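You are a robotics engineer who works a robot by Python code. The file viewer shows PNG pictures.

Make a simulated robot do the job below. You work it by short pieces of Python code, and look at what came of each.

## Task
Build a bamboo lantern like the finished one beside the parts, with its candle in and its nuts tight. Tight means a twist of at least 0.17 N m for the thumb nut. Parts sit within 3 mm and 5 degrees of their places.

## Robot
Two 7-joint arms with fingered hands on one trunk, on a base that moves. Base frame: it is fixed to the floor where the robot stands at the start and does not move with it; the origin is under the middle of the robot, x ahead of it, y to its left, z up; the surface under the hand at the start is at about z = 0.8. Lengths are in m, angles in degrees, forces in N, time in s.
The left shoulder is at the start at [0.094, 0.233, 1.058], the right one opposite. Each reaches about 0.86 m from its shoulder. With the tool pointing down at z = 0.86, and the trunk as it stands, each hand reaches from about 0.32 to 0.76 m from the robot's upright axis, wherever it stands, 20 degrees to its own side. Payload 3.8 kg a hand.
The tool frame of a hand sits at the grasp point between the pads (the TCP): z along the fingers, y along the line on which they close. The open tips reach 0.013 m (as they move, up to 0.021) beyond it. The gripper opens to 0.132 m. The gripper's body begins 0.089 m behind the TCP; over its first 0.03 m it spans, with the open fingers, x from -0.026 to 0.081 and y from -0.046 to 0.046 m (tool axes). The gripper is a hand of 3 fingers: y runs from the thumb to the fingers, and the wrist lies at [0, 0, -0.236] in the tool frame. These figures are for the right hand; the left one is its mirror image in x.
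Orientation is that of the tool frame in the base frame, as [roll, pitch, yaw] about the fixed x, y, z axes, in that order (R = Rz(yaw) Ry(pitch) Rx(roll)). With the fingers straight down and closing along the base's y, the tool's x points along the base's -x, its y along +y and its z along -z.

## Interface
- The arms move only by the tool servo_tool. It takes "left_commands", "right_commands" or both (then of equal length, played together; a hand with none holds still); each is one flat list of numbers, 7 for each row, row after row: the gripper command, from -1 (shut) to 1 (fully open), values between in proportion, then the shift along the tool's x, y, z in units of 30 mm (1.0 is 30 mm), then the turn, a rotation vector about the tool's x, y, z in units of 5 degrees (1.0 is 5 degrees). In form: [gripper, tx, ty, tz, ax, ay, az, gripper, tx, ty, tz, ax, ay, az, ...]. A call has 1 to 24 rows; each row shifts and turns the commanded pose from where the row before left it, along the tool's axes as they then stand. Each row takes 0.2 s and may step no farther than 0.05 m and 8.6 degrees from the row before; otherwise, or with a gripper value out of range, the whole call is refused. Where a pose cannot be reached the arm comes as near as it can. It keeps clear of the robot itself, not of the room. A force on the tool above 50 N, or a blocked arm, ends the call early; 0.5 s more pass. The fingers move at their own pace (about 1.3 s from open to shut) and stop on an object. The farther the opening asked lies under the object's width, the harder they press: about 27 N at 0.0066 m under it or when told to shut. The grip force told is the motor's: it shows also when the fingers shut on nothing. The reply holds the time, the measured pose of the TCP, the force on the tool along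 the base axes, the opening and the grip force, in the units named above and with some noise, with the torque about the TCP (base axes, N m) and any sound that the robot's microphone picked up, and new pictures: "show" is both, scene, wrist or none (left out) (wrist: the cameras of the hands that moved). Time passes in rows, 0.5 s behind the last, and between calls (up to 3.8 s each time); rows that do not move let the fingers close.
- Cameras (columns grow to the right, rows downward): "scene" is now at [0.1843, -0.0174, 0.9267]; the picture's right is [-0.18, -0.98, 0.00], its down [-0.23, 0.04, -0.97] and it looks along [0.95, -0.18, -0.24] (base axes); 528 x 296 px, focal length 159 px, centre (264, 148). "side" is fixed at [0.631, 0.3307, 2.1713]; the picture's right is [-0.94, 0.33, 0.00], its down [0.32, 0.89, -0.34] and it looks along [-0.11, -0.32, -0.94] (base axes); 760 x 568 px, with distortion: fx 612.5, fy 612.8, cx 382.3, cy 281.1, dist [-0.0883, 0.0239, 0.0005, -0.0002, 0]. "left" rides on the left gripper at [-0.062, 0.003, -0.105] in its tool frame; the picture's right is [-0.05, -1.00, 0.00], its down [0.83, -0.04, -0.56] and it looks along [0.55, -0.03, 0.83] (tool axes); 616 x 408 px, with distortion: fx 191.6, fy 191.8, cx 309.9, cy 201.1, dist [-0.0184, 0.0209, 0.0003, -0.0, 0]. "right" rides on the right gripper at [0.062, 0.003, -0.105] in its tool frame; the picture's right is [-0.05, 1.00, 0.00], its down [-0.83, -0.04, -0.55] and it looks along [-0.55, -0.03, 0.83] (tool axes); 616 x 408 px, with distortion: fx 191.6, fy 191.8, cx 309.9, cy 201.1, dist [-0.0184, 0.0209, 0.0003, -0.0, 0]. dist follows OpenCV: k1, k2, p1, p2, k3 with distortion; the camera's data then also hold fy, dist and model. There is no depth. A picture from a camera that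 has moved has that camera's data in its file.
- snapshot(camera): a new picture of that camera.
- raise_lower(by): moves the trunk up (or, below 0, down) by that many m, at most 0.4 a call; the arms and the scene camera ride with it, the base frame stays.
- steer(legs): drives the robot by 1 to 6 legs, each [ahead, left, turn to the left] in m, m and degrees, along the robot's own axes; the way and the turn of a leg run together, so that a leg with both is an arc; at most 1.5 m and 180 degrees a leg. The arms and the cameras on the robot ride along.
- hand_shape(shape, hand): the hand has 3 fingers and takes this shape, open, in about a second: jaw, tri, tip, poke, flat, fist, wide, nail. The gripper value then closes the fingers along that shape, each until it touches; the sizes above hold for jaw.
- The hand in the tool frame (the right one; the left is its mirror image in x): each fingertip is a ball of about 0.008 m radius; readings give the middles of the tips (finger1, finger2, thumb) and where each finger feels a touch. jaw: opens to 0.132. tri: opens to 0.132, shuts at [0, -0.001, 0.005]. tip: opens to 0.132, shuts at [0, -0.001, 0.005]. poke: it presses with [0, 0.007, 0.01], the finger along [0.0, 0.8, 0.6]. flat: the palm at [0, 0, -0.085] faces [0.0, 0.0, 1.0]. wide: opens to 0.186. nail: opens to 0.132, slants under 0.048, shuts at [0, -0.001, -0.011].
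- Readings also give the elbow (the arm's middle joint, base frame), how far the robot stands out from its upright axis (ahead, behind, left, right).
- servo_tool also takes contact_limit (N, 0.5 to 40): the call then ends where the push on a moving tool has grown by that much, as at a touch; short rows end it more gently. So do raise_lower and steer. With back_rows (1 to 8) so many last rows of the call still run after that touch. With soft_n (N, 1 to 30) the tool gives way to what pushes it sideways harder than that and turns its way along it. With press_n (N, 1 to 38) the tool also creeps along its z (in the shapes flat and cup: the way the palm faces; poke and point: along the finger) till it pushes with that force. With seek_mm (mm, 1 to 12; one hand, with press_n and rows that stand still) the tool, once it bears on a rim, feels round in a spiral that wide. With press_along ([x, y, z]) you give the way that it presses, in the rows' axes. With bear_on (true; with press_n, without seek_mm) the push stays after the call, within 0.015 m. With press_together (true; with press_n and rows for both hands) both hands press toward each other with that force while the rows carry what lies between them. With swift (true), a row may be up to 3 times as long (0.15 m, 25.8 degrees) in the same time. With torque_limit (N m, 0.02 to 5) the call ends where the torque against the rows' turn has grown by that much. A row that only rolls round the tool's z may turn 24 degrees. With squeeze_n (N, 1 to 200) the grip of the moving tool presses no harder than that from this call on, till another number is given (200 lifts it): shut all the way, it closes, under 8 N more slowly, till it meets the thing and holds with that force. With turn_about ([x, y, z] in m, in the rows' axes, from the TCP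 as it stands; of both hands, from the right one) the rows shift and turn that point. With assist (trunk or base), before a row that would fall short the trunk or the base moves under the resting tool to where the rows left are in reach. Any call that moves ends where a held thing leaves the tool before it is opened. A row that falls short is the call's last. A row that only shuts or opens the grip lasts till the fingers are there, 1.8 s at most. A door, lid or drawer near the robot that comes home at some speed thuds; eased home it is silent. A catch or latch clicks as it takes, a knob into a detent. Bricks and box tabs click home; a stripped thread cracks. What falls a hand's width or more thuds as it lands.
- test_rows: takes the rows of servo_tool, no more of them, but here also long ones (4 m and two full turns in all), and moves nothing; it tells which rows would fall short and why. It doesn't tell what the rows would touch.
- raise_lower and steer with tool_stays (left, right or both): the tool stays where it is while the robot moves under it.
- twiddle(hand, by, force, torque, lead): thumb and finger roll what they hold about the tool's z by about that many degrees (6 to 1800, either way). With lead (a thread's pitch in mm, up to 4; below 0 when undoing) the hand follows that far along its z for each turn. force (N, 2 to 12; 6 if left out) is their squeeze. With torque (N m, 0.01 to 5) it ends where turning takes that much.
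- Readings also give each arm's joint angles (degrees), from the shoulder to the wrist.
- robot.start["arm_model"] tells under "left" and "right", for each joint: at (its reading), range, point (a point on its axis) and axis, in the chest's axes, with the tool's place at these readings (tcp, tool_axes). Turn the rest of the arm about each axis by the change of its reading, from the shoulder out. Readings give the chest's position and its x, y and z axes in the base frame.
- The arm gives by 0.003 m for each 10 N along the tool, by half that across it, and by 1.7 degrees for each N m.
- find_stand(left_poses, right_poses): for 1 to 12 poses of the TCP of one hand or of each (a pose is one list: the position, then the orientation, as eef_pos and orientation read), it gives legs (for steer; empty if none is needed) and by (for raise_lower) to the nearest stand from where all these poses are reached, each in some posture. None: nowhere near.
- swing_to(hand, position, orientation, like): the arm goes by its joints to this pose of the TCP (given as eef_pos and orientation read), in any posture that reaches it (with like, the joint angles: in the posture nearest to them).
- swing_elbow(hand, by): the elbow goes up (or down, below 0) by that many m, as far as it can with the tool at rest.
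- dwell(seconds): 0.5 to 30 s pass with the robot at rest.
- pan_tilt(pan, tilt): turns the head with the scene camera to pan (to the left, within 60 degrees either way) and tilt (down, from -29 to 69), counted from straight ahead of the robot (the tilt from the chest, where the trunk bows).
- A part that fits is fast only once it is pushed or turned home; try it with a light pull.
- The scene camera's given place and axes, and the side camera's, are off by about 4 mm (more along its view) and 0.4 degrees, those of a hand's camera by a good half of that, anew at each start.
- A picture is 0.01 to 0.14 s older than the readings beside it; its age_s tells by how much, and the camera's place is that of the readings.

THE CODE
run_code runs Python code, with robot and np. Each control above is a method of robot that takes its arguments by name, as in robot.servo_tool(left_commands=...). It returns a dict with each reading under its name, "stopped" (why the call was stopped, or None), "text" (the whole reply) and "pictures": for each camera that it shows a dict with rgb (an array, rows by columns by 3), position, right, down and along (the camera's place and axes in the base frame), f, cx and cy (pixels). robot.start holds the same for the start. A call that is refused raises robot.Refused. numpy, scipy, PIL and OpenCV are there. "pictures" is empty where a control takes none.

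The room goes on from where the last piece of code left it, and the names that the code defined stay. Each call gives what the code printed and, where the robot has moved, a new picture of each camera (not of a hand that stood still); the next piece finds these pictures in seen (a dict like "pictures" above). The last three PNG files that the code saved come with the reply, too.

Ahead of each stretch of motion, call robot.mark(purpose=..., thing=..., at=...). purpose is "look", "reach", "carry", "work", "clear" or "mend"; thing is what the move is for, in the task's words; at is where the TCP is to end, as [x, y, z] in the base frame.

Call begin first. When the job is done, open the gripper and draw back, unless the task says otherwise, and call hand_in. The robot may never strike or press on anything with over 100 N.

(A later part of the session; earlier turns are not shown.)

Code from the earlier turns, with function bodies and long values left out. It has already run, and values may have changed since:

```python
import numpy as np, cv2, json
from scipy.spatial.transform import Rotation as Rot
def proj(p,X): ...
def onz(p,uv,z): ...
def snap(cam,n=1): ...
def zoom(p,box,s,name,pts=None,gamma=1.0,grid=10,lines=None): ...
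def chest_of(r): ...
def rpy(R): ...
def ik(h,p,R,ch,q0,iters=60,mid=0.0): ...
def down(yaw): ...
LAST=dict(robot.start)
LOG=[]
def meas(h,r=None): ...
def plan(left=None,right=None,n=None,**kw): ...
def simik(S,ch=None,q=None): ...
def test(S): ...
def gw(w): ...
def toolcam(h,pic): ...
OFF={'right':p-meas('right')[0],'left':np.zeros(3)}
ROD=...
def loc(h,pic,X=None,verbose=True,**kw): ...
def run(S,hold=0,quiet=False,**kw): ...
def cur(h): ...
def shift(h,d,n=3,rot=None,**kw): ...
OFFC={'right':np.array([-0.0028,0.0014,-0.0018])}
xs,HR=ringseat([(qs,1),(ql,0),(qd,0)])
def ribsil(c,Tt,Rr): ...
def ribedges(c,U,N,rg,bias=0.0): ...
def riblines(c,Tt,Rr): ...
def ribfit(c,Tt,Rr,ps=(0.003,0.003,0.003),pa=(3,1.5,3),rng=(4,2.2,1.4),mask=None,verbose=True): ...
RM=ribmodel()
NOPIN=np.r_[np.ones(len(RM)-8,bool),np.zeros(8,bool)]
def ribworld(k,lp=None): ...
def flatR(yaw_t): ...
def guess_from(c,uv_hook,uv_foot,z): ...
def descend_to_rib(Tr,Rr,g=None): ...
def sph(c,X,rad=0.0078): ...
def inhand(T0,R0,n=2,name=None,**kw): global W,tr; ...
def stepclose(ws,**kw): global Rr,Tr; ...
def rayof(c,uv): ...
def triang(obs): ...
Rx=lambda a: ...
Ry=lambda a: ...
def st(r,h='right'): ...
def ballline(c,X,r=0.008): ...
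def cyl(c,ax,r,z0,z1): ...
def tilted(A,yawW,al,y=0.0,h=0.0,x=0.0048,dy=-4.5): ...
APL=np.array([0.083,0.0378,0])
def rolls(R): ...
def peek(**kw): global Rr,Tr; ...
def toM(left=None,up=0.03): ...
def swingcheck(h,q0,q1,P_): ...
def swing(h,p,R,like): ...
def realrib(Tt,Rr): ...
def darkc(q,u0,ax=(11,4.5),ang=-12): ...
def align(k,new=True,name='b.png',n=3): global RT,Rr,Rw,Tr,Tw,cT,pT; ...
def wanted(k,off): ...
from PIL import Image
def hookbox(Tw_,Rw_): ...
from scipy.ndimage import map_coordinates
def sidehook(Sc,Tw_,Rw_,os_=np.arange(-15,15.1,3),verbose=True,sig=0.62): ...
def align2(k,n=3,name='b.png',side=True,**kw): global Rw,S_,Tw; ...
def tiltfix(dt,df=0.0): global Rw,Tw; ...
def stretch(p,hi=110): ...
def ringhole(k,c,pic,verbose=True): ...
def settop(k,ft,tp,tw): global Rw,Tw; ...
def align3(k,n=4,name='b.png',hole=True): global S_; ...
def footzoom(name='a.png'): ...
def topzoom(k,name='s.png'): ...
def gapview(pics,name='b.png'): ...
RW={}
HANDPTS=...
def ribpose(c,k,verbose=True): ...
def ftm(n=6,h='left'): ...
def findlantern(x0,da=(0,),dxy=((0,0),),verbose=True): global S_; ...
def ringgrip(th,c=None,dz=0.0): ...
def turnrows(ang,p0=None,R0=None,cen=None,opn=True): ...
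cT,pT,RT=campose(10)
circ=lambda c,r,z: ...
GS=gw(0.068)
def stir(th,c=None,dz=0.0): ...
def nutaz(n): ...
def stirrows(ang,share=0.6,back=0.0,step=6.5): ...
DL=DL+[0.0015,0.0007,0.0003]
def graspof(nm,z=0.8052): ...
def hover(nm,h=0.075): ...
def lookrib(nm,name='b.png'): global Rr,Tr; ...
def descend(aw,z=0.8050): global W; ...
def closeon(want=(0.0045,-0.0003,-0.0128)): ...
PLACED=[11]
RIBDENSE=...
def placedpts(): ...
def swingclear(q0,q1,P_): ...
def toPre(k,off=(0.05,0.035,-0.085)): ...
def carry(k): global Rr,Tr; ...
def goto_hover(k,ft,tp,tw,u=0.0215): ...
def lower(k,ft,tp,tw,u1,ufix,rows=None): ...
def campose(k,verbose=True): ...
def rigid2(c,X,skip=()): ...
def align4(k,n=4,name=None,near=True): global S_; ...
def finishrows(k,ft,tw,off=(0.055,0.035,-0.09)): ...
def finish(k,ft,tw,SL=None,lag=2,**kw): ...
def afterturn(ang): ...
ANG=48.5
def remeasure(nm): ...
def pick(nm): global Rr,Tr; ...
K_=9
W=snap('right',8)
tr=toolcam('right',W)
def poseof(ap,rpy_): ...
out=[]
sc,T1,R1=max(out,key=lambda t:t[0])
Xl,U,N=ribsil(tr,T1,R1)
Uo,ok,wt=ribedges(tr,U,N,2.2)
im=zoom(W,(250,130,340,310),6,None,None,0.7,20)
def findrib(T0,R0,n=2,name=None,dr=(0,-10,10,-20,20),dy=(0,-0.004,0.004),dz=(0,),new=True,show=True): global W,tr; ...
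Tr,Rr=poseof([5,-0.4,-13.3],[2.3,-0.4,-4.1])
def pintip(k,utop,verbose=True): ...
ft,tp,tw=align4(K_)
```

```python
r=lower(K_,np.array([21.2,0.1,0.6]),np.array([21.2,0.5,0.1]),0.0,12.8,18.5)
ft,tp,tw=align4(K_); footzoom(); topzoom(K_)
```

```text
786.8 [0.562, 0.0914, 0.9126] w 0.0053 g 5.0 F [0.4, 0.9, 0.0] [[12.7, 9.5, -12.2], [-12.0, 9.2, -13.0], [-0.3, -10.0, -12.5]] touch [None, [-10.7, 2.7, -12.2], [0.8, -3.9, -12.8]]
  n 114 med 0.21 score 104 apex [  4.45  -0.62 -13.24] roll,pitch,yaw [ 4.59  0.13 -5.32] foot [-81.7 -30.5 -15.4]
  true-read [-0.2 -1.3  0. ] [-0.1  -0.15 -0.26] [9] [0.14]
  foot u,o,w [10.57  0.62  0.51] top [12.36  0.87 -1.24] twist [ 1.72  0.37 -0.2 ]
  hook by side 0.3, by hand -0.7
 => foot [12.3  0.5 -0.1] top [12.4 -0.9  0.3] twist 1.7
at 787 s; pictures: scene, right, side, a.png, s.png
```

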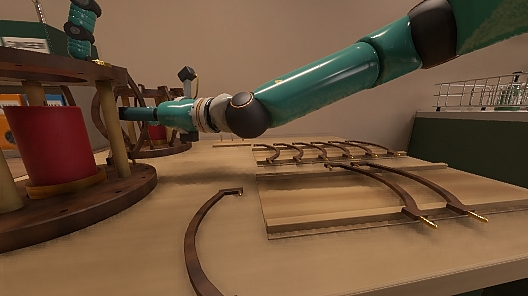

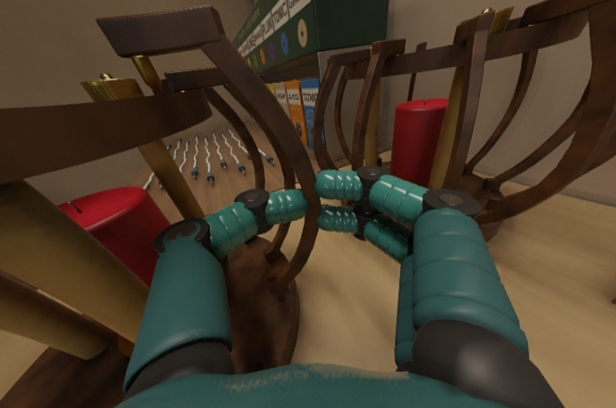

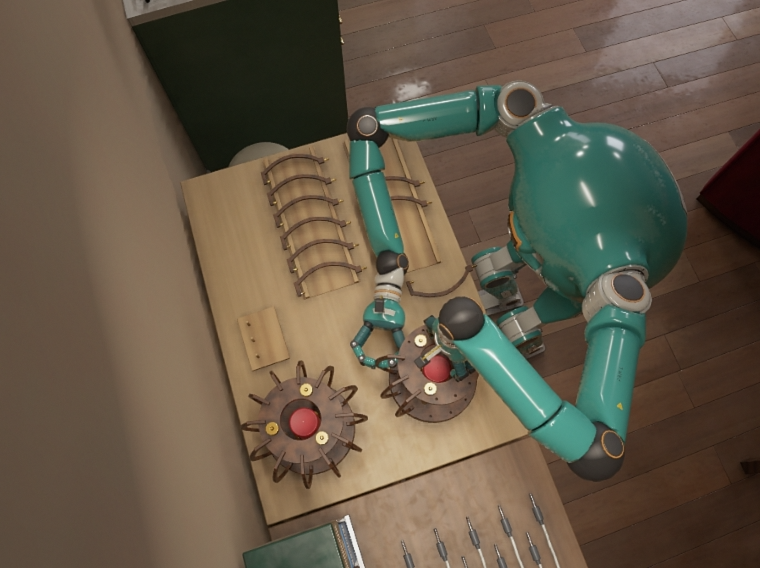

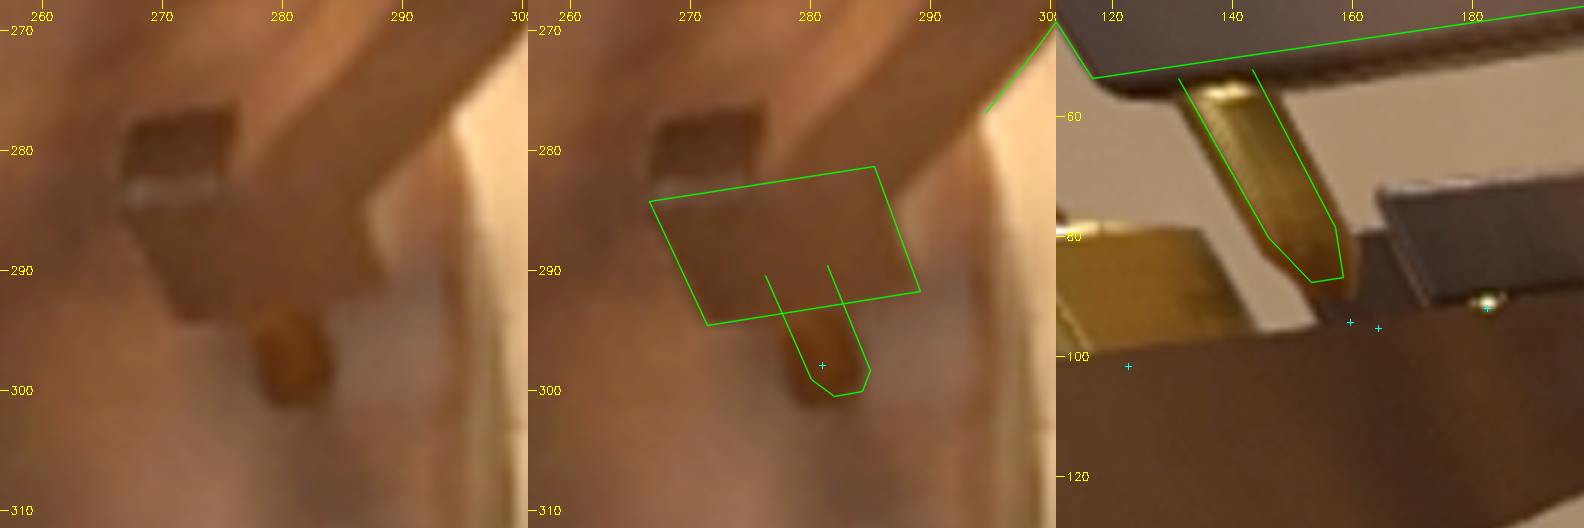

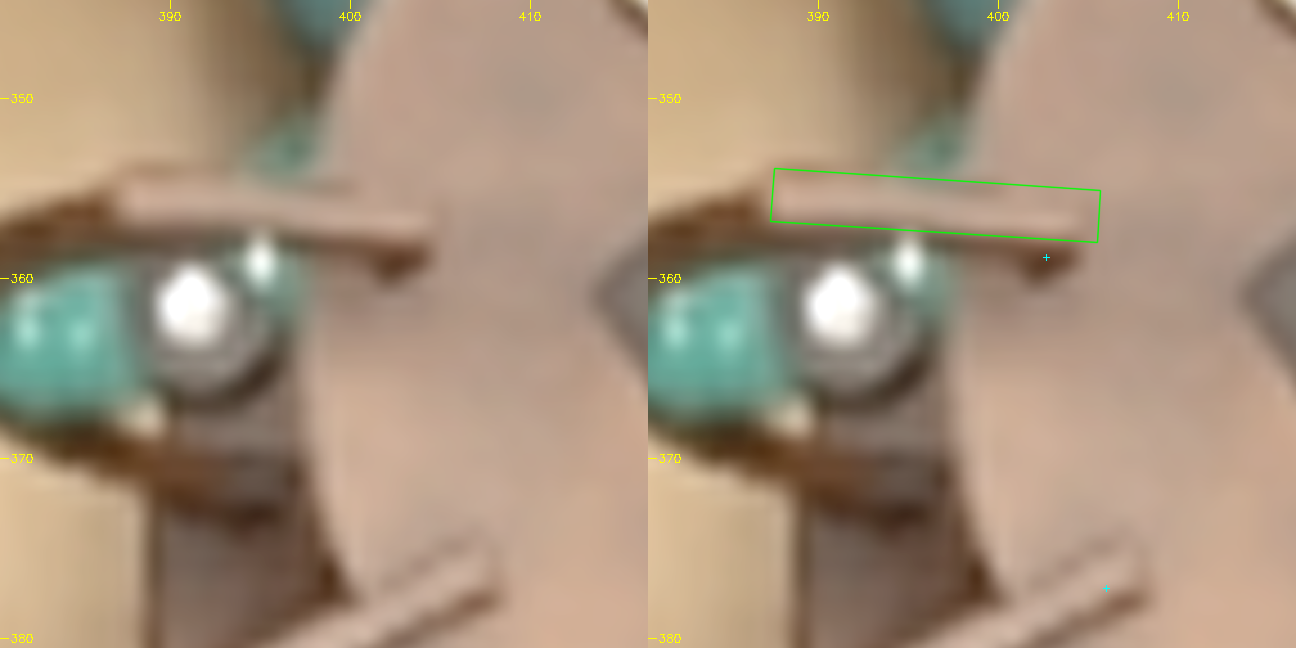

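```python
r=shift('right',[0,0,-0.0075],n=3,quiet=True); st(r)
ft,tp,tw=align4(K_); footzoom()
```

```text
787.9 [0.5617, 0.0889, 0.9042] w 0.0023 g 3.5 F [0.4, -0.1, 0.4] [[12.0, 7.4, -11.3], [-11.9, 7.5, -11.9], [-0.3, -9.3, -13.4]] touch [None, [-10.3, 3.5, -12.3], [0.5, -4.9, -11.7]]
  n 115 med 0.30 score 102 apex [  2.2   -0.86 -10.76] roll,pitch,yaw [ 5.66 -0.21 -5.23] foot [-83.9 -30.8 -14. ]
  true-read [-1.   0.1  0.9] [-0.05 -0.14 -0.25] [8] [0.]
  foot u,o,w [ 0.89 -0.33  0.54] top [ 2.72  0.24 -0.83] twist [ 2.73  0.15 -0.08]
  hook by side -0.1, by hand -0.3
 => foot [ 2.6 -0.4 -0.1] top [ 2.7 -1.  -0.1] twist 2.7
at 788 s; pictures: scene, right, side, a.png
```

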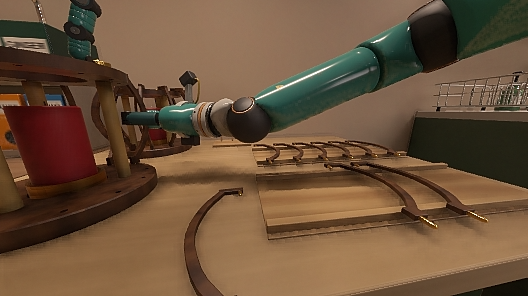

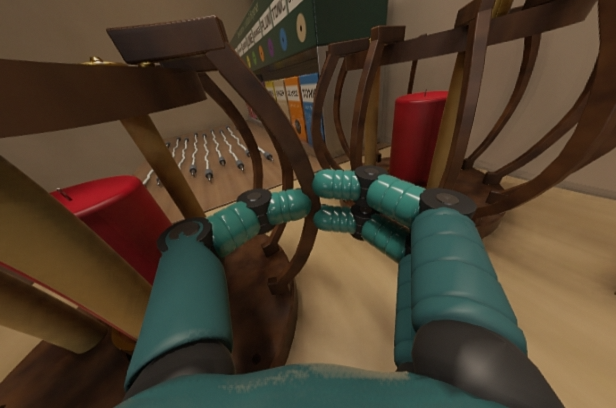

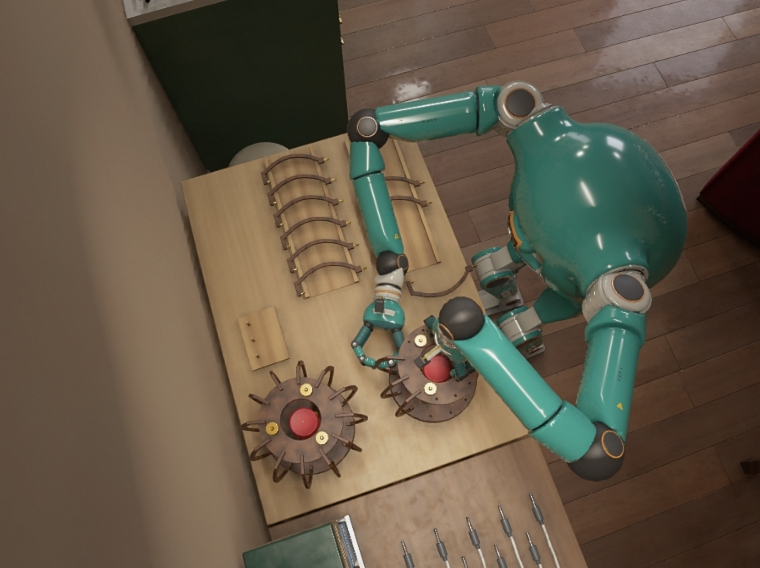

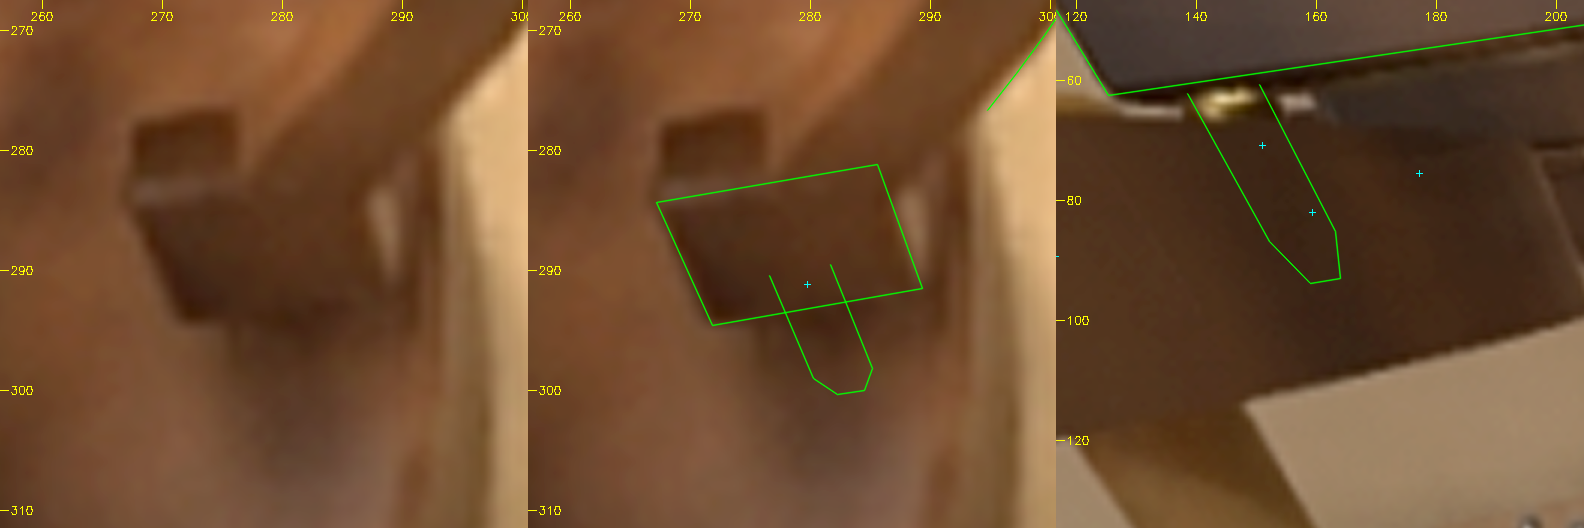

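```python
def regriprows(back=120):
    pL,RL,gL=cur('left'); th0=rpy(RL)[2]+90.7; n=min('ABC',key=lambda n:abs((nutaz(n)-th0+180)%360-180)); th1=th0+(nutaz(n)-th0+180)%360-180-back-4
    up=0.020; S=[(pL+[0,0,up*0.45],RL,GS),(pL+[0,0,up],RL,GS)]; N=int(np.ceil(abs(th1-th0)/14))+2; w=np.ones(N); w[0]=w[-1]=0.35; w[1]=w[-2]=0.75; e0=pL-stir(th0)[0]
    for f in np.cumsum(w)/w.sum(): p,R=stir(th0+(th1-th0)*f,dz=up); S.append((p+e0*(1-f),R,GS))
    p,R=stir(th1); return S+[(p+[0,0,up*f],R,GS) for f in (0.65,0.25,0)]
def finish(k,ft,tw,SL=None,lag=2,swift=False,**kw):
    SR,n0,pP=finishrows(k,ft,tw,**kw); robot.mark(purpose='clear',thing='rib',at=[float(x) for x in pP]); S={'right':SR}
    if SL is not None:
        SL=[cur('left')]*(n0+lag if lag is not None else 0)+SL; N=max(len(SL),len(SR)); S={'left':SL+[SL[-1]]*(N-len(SL)),'right':SR+[SR[-1]]*(N-len(SR))}
    r=run(S,quiet=True,**({'swift':True} if swift else {})); print('t',r['clock'],'stopped',r['stopped']); 
    for h in S: st(r,h)
    if k not in PLACED: PLACED.append(k)
    return r
def leftcheck():
    global DL
    L_=snap('left',2); ql,pt,Rt=loc('left',L_,HR[[j for j in range(12) if (j+4)%12 not in PLACED]]); e=pt-(cur('left')[0]+DL+OFFC['left']); tips=pt+np.array(LAST['left_fingertips'])@Rt.T
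    print('  left true-wanted',(e*1e3).round(1),'gaps',[min((np.linalg.norm((t-v)[:2])*1e3).round(1) for v in ROD.values()) for t in tips[1:]],'heights',((tips[:,2]-0.9738)*1e3).round(1)); return e
SL=regriprows(); simik({'left':SL}); r=finish(K_,ft,tw,SL,lag=None,swift=True); e=leftcheck()
```

```text
sim left 16 rows; err 0.0 margin 13.2 q [ 130.   84.  -73.  115.  -65.   99. -133.] elbow [0.28  0.398 1.166]
t 791.5 stopped None
791.5 [0.4385, 0.1511, 0.9928] w 0.0681 g 0.0 F [0.2, -0.2, 0.5] [[-11.2, 42.0, 4.3], [12.0, 42.1, 4.7], [-0.2, -43.5, 4.0]] touch None
791.5 [0.5549, -0.0089, 0.9555] w 0.0166 g 0.1 F [-0.1, -0.3, 0.0] [[12.6, 15.9, -11.6], [-11.7, 17.0, -11.3], [0.2, -18.9, -12.2]] touch None
  left true-read [-1.2 -1.1 -2.3] [ 0.17 -0.04 -0.06] n 6 maxres 0.19
  left true-wanted [-1.5 -0.4  0. ] gaps [np.float64(23.1), np.float64(22.7)] heights [12.5 12.1 12.6]
at 792 s; pictures: scene, right, left, side
```

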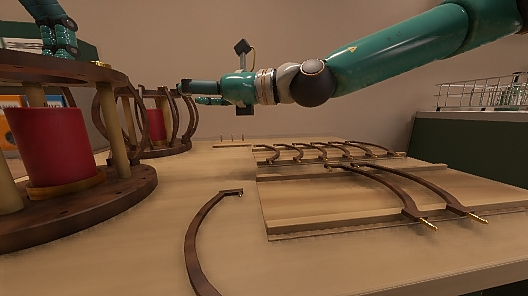

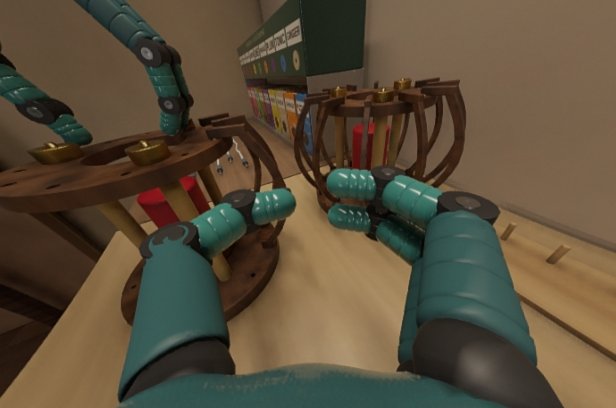

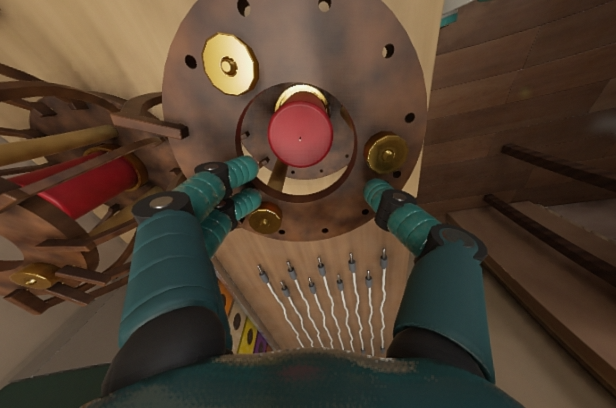

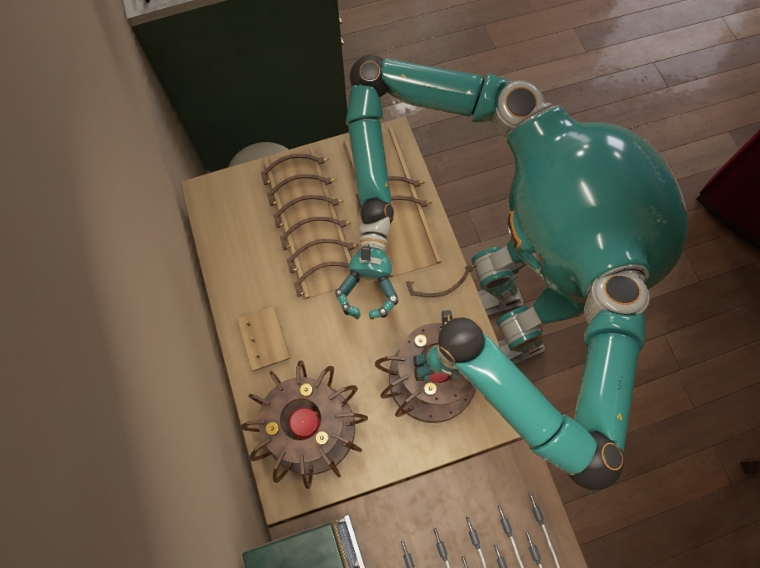

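```python
def descend(aw,z=0.8050,SL=None):
    pc,Rcm,g=cur('right'); pm,Rm=meas('right'); yaw=np.degrees(np.arctan2(*(Rm@Rr)[1::-1,0])); Rn=down(yaw-4.0)@Rx(-2)
    p=aw-Rn@np.array([0.0042,-0.0003,-0.0138])+0.5*(pc-pm); p[2]=z
    S=plan(right=[(p+[0,0,0.03],Rn),(p,Rn)],step=0.022,blend=0.01,n=None if SL is None else len(SL))
    if SL is not None: S['left']=SL+[SL[-1]]*(len(S['right'])-len(SL))
    r=run(S,quiet=True); st(r); assert not r['stopped'],r['stopped']
    if SL is not None: st(r,'left')
    p1,R1=meas('right'); return findrib(R1.T@(pm+Rm@Tr-p1),R1.T@Rm@Rr,2,None,dr=(0,),dy=(0,))
def closeon(want=(0.0042,-0.0003,-0.0143)):
    pc,Rcm,g=cur('right'); e=Tr+Rr@APL-np.array(want); e=np.where(np.abs(e)>[0.0015,0.0012,0.0008],np.clip(e,-0.003,0.003),0); d=Rcm@e; d[2]=max(d[2],min(0,0.8035-pc[2]))
    r=run({'right':[(pc+d*min(1,(i+1)/2),Rcm,gw(w)) for i,w in enumerate((0.014,0.011,0.008,0.005,0.001,0.001))]},squeeze_n=5,quiet=True); st(r)
    T0=Tr-Rcm.T@d; T0[1]+=-0.0005-(T0+Rr@APL)[1]; return findrib(T0,Rr,2,None,dr=(0,),dy=(0,))
def pick(nm,turn=None):
    global Tr,Rr
    remeasure(nm); hover(nm); aw=lookrib(nm,None); assert ribfit.info[0]>105 and np.linalg.norm((aw-(RW[nm][0]+RW[nm][1]@APL-OFF['right']))[:2])<0.008
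    Tr,Rr=descend(aw,z=float(np.clip(aw[2]-0.0138,0.8035,0.8055)),SL=None if turn is None else stirrows(turn,back=8))
    if turn is not None: afterturn(turn)
    ap=Tr+Rr@APL; assert abs(ap[1])<0.004 and -0.018<ap[2]<-0.009
    Tr,Rr=closeon(); r=LOG[-1]; t=r.get('right_touch'); assert t is not None and all(x is not None and not isinstance(x,str) for x in t) and r['right_gripper_width']>0.003
def bring(k):
    global ft,tp,tw
    carry(k); toPre(k); ft,tp,tw=align4(k,near=False); assert ribfit.info[0]>85 and abs(ft[1]-35)<8 and abs(ft[2]+85)<14
    goto_hover(k,ft,tp,tw); ft,tp,tw=align4(k); pintip(k,tp[0]); footzoom(); topzoom(k)
DL=DL+[-0.0007,-0.0002,0]
K_=8; ANG=78.5; pick('N3',turn=ANG); bring(K_)
```

```text
side N3 [ 0.   0.5 -0. ] (np.int64(69), np.float64(0.11720650400098125))
  swing [108. 100. -69. 135. -76.  87. -22.] [0.853 0.144 0.233]
t 794.7 stopped: None
  right [0.3793, -0.3719, 0.8805] [177.9, -0.2, -6.9] F [0.9, 0.2, 0.0] T [0.01, 0.01, 0.01] w 0.0166 g 0.0 q [113.7, 101.0, -74.8, 134.9, -75.9, 86.8, -22.8]
  n 140 med 0.13 score 140 apex [ 4.17 -2.43 63.57] roll,pitch,yaw [ 1.93 -0.83 -4.87] foot [-81.7 -33.   61.3]
  apex by reading [ 0.3837 -0.3723  0.8169] yaw -2.0 side [ 0.3846 -0.3708  0.8215] cmd-read [ 0.3  0.1 -0.3]
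797.0 [0.3806, -0.3716, 0.8035] w 0.0166 g 0.1 F [0.4, -0.2, 0.5] [[12.6, 15.9, -11.6], [-11.7, 17.0, -11.3], [0.2, -18.9, -12.2]] touch None
797.0 [0.4299, 0.1464, 0.9906] w 0.0674 g 0.1 F [0.0, -0.7, 0.4] [[-11.2, 42.0, 4.3], [12.2, 41.0, 4.7], [-0.2, -43.5, 4.0]] touch None
  n 131 med 0.30 score 113 apex [  3.86   1.04 -14.51] roll,pitch,yaw [ 1.99  0.14 -3.33] foot [-81.2 -31.9 -15.5]
lantern [-23.6   15.99  79.15] n 9 good 7.7 med 0.30
twists [(11, -0.6), (10, 6.8), (9, 1.0)]
799.7 [0.378, -0.3728, 0.8026] w 0.0055 g 4.7 F [-0.5, 0.7, -0.5] [[12.2, 10.3, -11.3], [-12.5, 9.9, -10.9], [-0.1, -10.4, -12.8]] touch [[9.1, 4.5, -11.5], [-10.0, 2.9, -11.1], [0.6, -4.1, -12.5]]
  n 114 med 0.23 score 104 apex [  4.26  -0.38 -14.53] roll,pitch,yaw [ 1.92 -0.08 -3.22] foot [-80.7 -33.4 -15.7]
  rows 15 rib z [0.827 0.848 0.865 0.879 0.892 0.905 0.918 0.929 0.932 0.93  0.927 0.923 0.919 0.917 0.916]
803.2 [0.5208, -0.0997, 0.9445] w 0.0055 g 4.4 F [0.1, 0.1, -0.9] [[12.2, 10.3, -11.3], [-12.5, 9.9, -10.9], [-0.1, -10.4, -12.8]] touch [[9.3, 4.4, -10.9], [-10.6, 3.1, -11.2], [-0.4, -3.7, -12.5]]
  n 112 med 0.22 score 103 apex [  4.73  -0.21 -14.55] roll,pitch,yaw [ 0.89 -0.37 -3.3 ] foot [-80.3 -33.2 -15.6]
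  swing [ 112.   61.  -94.  114.  -59.  -26. -120.] [0.895 0.131 0.219] [0.857 0.128 0.238] ribs 0.128
805.6 [0.5582, 0.002, 0.9512] w 0.0016 g 5.3 F [-0.3, 0.8, -0.1] [[12.0, 7.4, -11.2], [-12.1, 7.9, -10.7], [0.3, -10.2, -11.8]] touch [[11.0, 3.7, -4.9], [-11.5, 2.5, -6.5], [-1.1, -4.3, -4.3]]
  n 62 med 0.22 score 43 apex [ 1.68 -0.03 -5.15] roll,pitch,yaw [-4.86  2.65 -2.41] foot [-82.7 -33.8   1.6]
  true-read [-0.4 -0.8  1.2] [-0.07 -0.08 -0.36] [3, 4, 7, 8] [0.07 0.18 0.13 0.34]
  foot u,o,w [ 48.18  35.3  -65.37] top [ 50.11  37.37 -71.55] twist [-6.42  2.81  0.78]
  ring hole alone [-0.2  0.9 -0.6] fit [ 0.   0.4 -0.4] 5
 => foot [ 49.9  35.2 -66. ] top [ 50.1  36.3 -71.2] twist -6.4
Traceback (most recent call last):
  File "code275", line 25, in <module>
    K_=8; ANG=78.5; pick('N3',turn=ANG); bring(K_)
                                         ~~~~~^^^^
  File "code275", line 22, in bring
    carry(k); toPre(k); ft,tp,tw=align4(k,near=False); assert ribfit.info[0]>85 and abs(ft[1]-35)<8 and abs(ft[2]+85)<14
                                                              ^^^^^^^^^^^^^^^^^^^^^^^^^^^^^^^^^^^^^^^^^^^^^^^^^^^^^^^^^^
AssertionError
at 806 s; pictures: scene, right, left, side
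```

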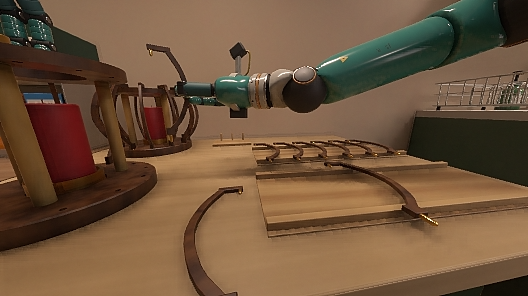

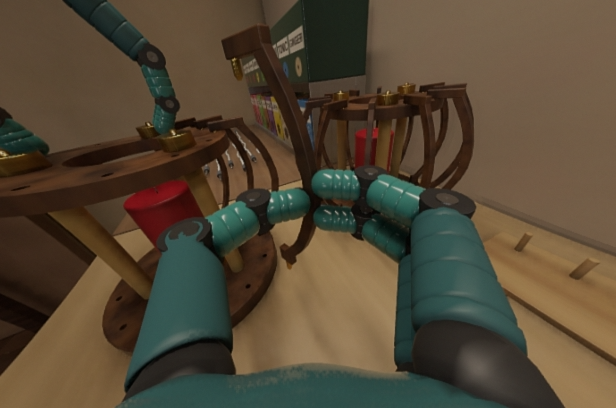

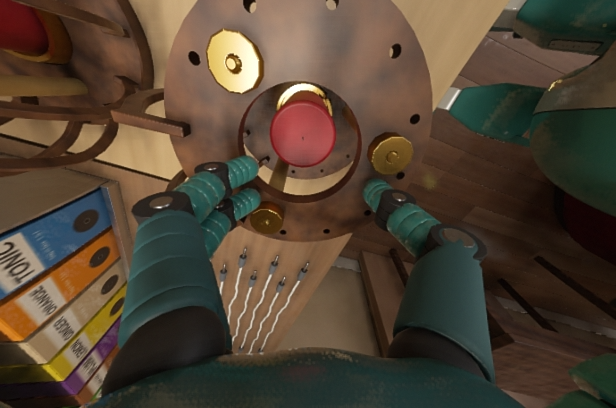

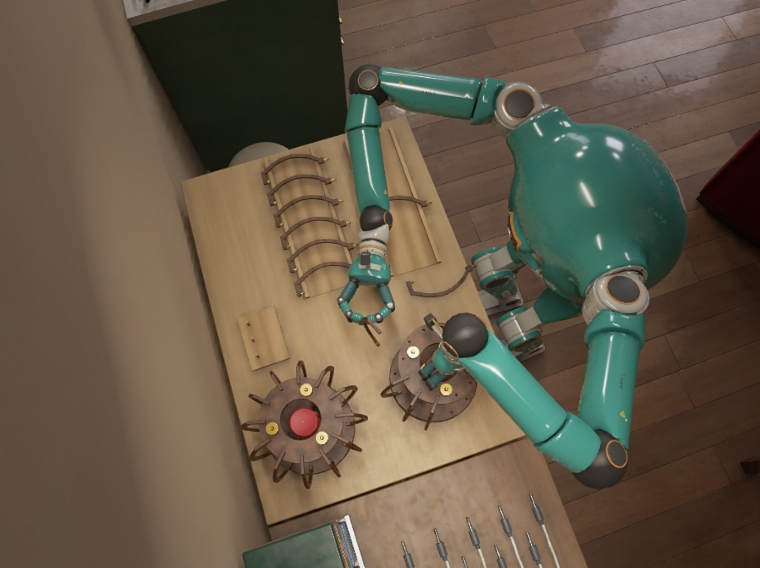

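```python
cands=[]
W=snap('right',6); tr=toolcam('right',W)
for ro in (-25,-32,-39,-46):
    for az in (-6,-2):
        T1,R1=findrib(*poseof([2,0,az],[ro,0,-3]),new=False,dr=(0,),dy=(0,),show=False); cands.append((ribfit.info[0]-60*ribfit.info[1],T1,R1)); print(ribfit.info,((T1+R1@APL)*1e3).round(1),rolls(R1).round(1))
_,Tr,Rr=max(cands,key=lambda t:t[0])
zoom(W,(180,10,400,300),3.4,'b.png',None,0.6,20,riblines(tr,Tr,Rr)); print(LAST['left_eef_pos'],LAST['left_ft_force'],cur('left')[0])
Sc_=snap('scene',4); Image.fromarray(zoom(Sc_,(120,30,260,170),6,None,None,0.7,20)).save('a.png')
```

```text
(np.int64(94), np.float64(0.29766185222578145)) [ 3.6 -0.6 -1.5] [-34.4   0.1  -5.3]
(np.int64(94), np.float64(0.2719001423084677)) [ 3.3 -0.6 -1.5] [-34.4   0.4  -5. ]
(np.int64(94), np.float64(0.24700912632059102)) [ 3.5 -0.6 -2.6] [-36.1  -0.1  -4.8]
(np.int64(88), np.float64(0.2625008812158522)) [ 3.4 -0.7 -1.9] [-34.6   0.2  -5.2]
(np.int64(111), np.float64(0.19021149123796696)) [ 2.6 -0.5 -7.1] [-42.5  -0.4  -2.1]
(np.int64(110), np.float64(0.17083670495393966)) [ 2.6 -0.5 -7.1] [-42.5  -0.4  -2.1]
(np.int64(110), np.float64(0.18831026037383905)) [ 2.6 -0.5 -7.1] [-42.5  -0.4  -2.1]
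(np.int64(111), np.float64(0.17701244349080425)) [ 2.6 -0.5 -7.1] [-42.5  -0.4  -2.1]
[0.4297, 0.1464, 0.9902] [-0.4, 1.2, 0.0] [0.4303 0.1476 0.9906]
at 806 s; pictures: b.png, a.png
```

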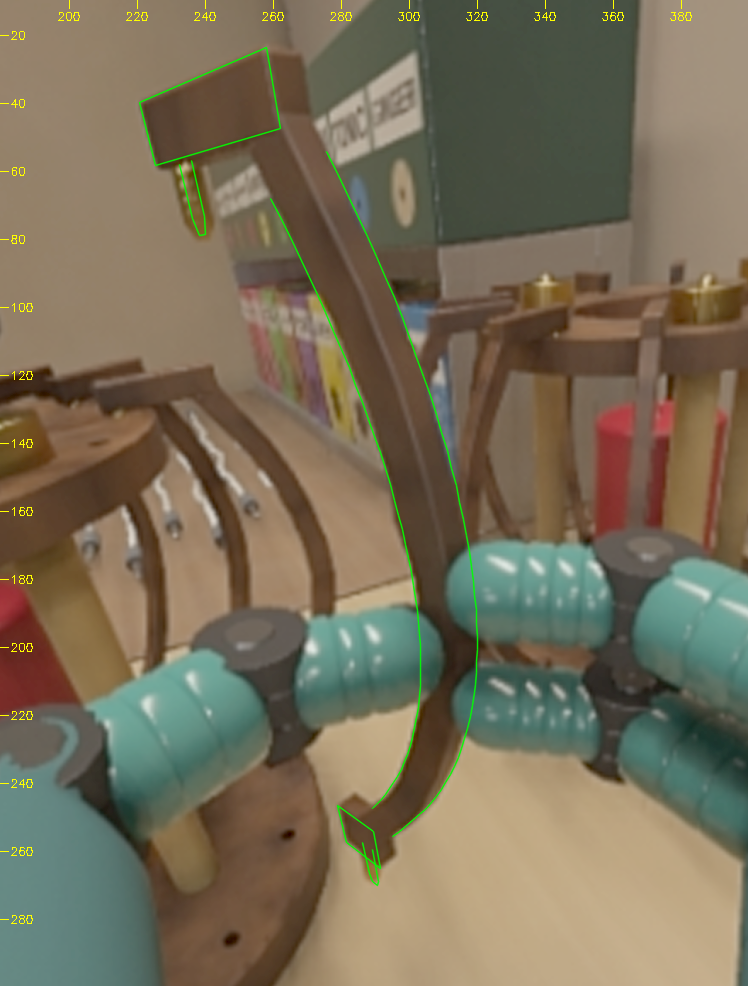

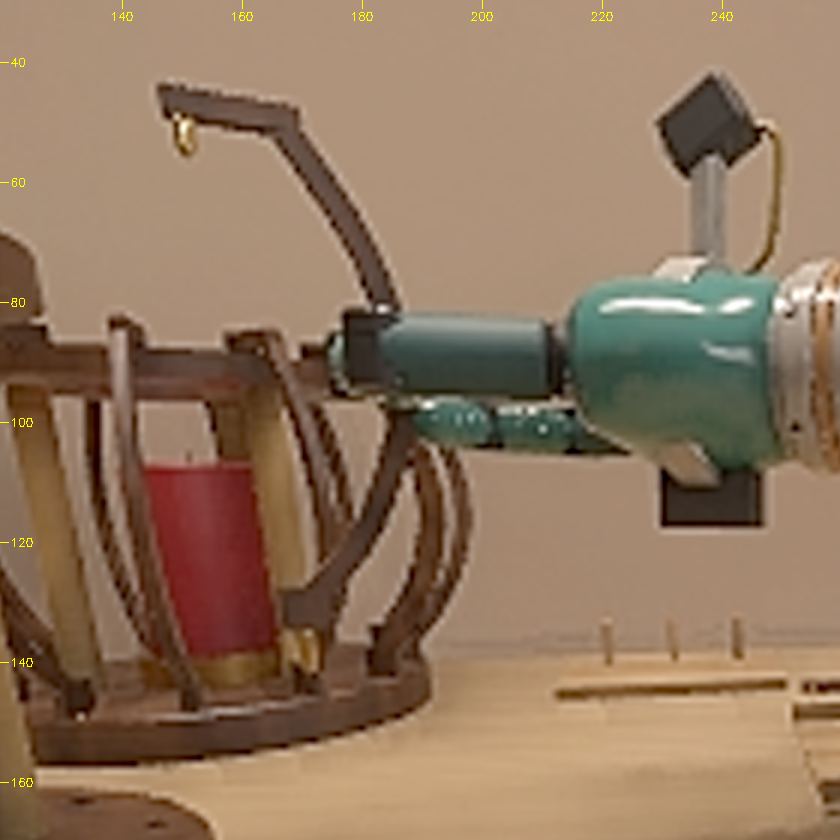

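```python
def clearance(p,R,P_=None):
    """nearest approach of the hand (true frame) to placed ribs and to the finished lantern"""
    Y=p+(HANDPTS if P_ is None else P_)@R.T; d1=np.linalg.norm(Y[:,None]-placedpts()[None],axis=2).min()
    rad=0.0858+np.interp(Y[:,2]-0.8235,[0,0.017,0.036,0.055,0.083,0.111,0.134,0.16,0.175],[0.012,0.016,0.029,0.037,0.042,0.038,0.028,0.017,-0.05]); d2=(np.linalg.norm(Y[:,:2]-[0.7337,0.146],axis=1)-rad).min()
    return round(d1,3),round(d2,3)
align.cmd=cur('right'); ft,tp,tw=align4(K_,near=False); settop(K_,ft,tp,tw)
wp=[wanted(K_,o) for o in ((0.04,0.028,-0.04),(0.029,0.012,-0.012),(0.0215,0,0))]
S=plan(right=wp,step=0.016,ang=5,blend=0.015); simik(S); t=test(S)
print([clearance(p+OFFC['right'],R) for p,R,g in S['right']]); print([clearance(p+OFFC['right'],R,Tr+RIBDENSE@Rr.T)[0] for p,R,g in S['right']])
q=np.array(LAST['right_joint angles'],float)
for p,R,g in S['right']: q,e,pts=ik('right',p,R,chest_of(LAST),q,25,0.2); print(q.round(0),round(e,4),p.round(3))
```

```text
n 112 med 0.18 score 91 apex [ 2.61 -0.52 -7.13] roll,pitch,yaw [-42.48  -0.42  -2.11] foot [-81.7 -26.5  15.9]
  true-read [-0.4 -0.8  1.2] [-0.07 -0.08 -0.37] [3, 4, 7, 8] [0.08 0.18 0.13 0.34]
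  foot u,o,w [ 48.89  43.   -51.35] top [ 50.82  52.65 -38.6 ] twist [-43.84  -2.24   0.51]
  ring hole alone [-0.2  0.9 -0.6] fit [ 0.   0.4 -0.4] 5
 => foot [ 50.6  42.9 -52. ] top [ 50.8  51.5 -38.2] twist -43.8
  sim right 15 rows; err 0.0 margin 26.7 q [ 123.   29. -118.   58. -135.  -67.  -33.] elbow [ 0.42  -0.302  1.068]
  test: every row is in reach
right fingertips at the last pose, as now bent (base frame): [[0.562, 0.081, 0.936], [0.562, 0.081, 0.912], [0.545, 0.075, 0.924]]
[(np.float64(0.131), np.float64(0.098)), (np.float64(0.131), np.float64(0.092)), (np.float64(0.131), np.float64(0.084)), (np.float64(0.128), np.float64(0.077)), (np.float64(0.125), np.float64(0.069)), (np.float64(0.123), np.float64(0.062)), (np.float64(0.118), np.float64(0.055)), (np.float64(0.11), np.float64(0.046)), (np.float64(0.102), np.float64(0.039)), (np.float64(0.094), np.float64(0.032)), (np.float64(0.088), np.float64(0.027)), (np.float64(0.075), np.float64(0.019)), (np.float64(0.062), np.float64(0.012)), (np.float64(0.054), np.float64(0.011)), (np.float64(0.051), np.float64(0.01))]
[np.float64(0.103), np.float64(0.101), np.float64(0.098), np.float64(0.096), np.float64(0.093), np.float64(0.091), np.float64(0.089), np.float64(0.085), np.float64(0.082), np.float64(0.079), np.float64(0.073), np.float64(0.06), np.float64(0.046), np.float64(0.039), np.float64(0.037)]
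[ 108.   60.  -90.  113.  -64.  -22. -118.] 0.0 [0.559 0.003 0.951]
[ 102.   59.  -82.  110.  -79.  -14. -106.] 0.0 [0.559 0.006 0.95 ]
[ 105.   59.  -86.  105. -106.  -17.  -77.] 0.0 [0.559 0.01  0.949]
[ 113.   57.  -97.  101. -115.  -26.  -65.] 0.0 [0.559 0.014 0.948]
[ 118.   55. -104.   96. -122.  -33.  -56.] 0.0 [0.559 0.019 0.947]
[ 121.   52. -109.   90. -126.  -40.  -49.] 0.0 [0.559 0.023 0.946]
[ 123.   48. -112.   84. -130.  -47.  -44.] 0.0 [0.56  0.028 0.945]
[ 124.   44. -115.   78. -133.  -54.  -40.] 0.0 [0.559 0.034 0.944]
[ 125.   40. -117.   71. -135.  -61.  -36.] 0.0 [0.559 0.041 0.942]
[ 124.   36. -118.   63. -137.  -68.  -33.] 0.0 [0.559 0.047 0.94 ]
[ 124.   34. -118.   60. -137.  -69.  -32.] 0.0 [0.558 0.054 0.938]
[ 124.   32. -118.   59. -137.  -69.  -32.] 0.0 [0.557 0.066 0.934]
[ 124.   30. -118.   58. -136.  -68.  -33.] 0.0 [0.554 0.079 0.929]
[ 123.   29. -118.   58. -136.  -67.  -33.] 0.0 [0.552 0.087 0.925]
[ 123.   29. -118.   58. -135.  -67.  -33.] 0.0 [0.551 0.089 0.924]
at 806 s; pictures: scene, side
```

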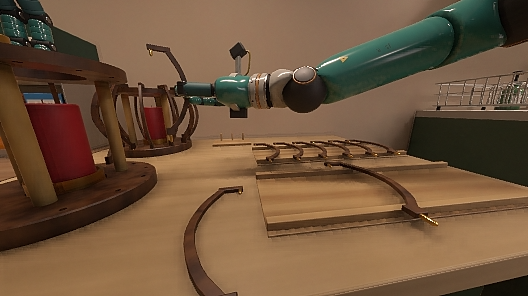

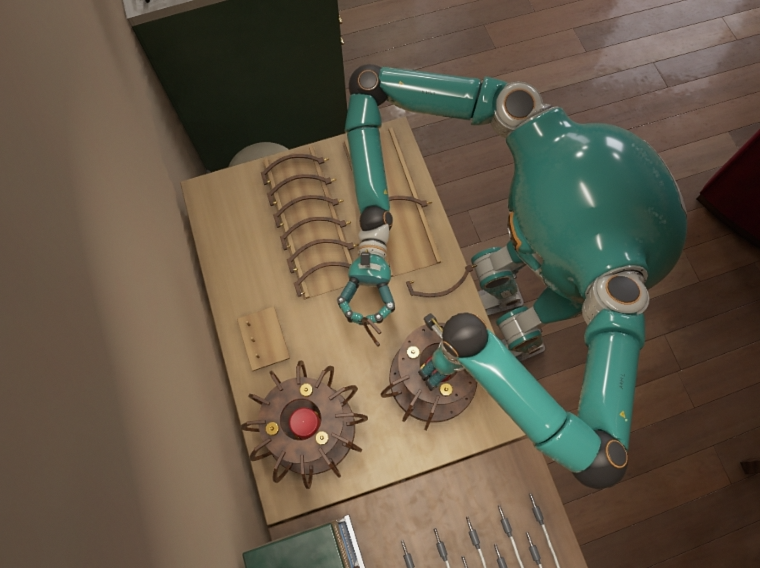

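```python
pL,RL,gL=cur('left'); S=plan(right=wp,step=0.014,ang=3.6,blend=0.015); n=len(S['right']); print(n)
S={'left':[(pL+[0,0,0.005],RL,gL)]+[(pL+[0,0,0.008],RL,gL)]*(n+1),'right':[cur('right')]*2+S['right']}
r=run(S,quiet=True); print(r['stopped'],r['right_joint angles']); st(r); st(r,'left')
ft,tp,tw=align4(K_,name='b.png'); pintip(K_,tp[0]); footzoom(); topzoom(K_)
```

```text
19
None [120.2, 31.4, -110.0, 59.4, -143.9, -63.2, -30.2]
810.1 [0.5495, 0.0878, 0.9246] w 0.0012 g 5.0 F [0.3, 0.4, 0.6] [[12.0, 7.4, -11.2], [-12.1, 7.9, -10.7], [0.0, -9.0, -11.4]] touch [[11.7, 2.8, -5.7], [-11.2, 3.2, -6.3], [-0.2, -3.4, -4.1]]
810.1 [0.4284, 0.1479, 0.9983] w 0.0675 g 0.1 F [-1.1, 0.9, -0.8] [[-11.2, 42.0, 4.3], [12.0, 43.4, 4.8], [-0.2, -43.5, 4.0]] touch None
  n 110 med 0.25 score 92 apex [ 3.76 -0.03 -6.85] roll,pitch,yaw [-42.25  -1.55  -3.4 ] foot [-81.3 -25.9  13.5]
  true-read [-1.3  0.3  1.4] [-0.03 -0.12 -0.26] [7, 8] [0.04 0.16]
  foot u,o,w [20.91  1.65 -2.15] top [21.29 -8.82  4.01] twist [ 0.11 -2.37 -4.24]
  hook by side 4.9, by hand 4.4
  ring hole do -1.8 contrast 11
 => foot [22.6  1.6 -2.7] top [21.3 -9.6  4.9] twist 0.1
  pin tip px [289.7 269.2] (model [290.3 271.5]) contrast 0.09 -> h,o,w [ 5.3  0.3 -1.3]
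at 810 s; pictures: scene, right, left, side, b.png, a.png, s.png
```

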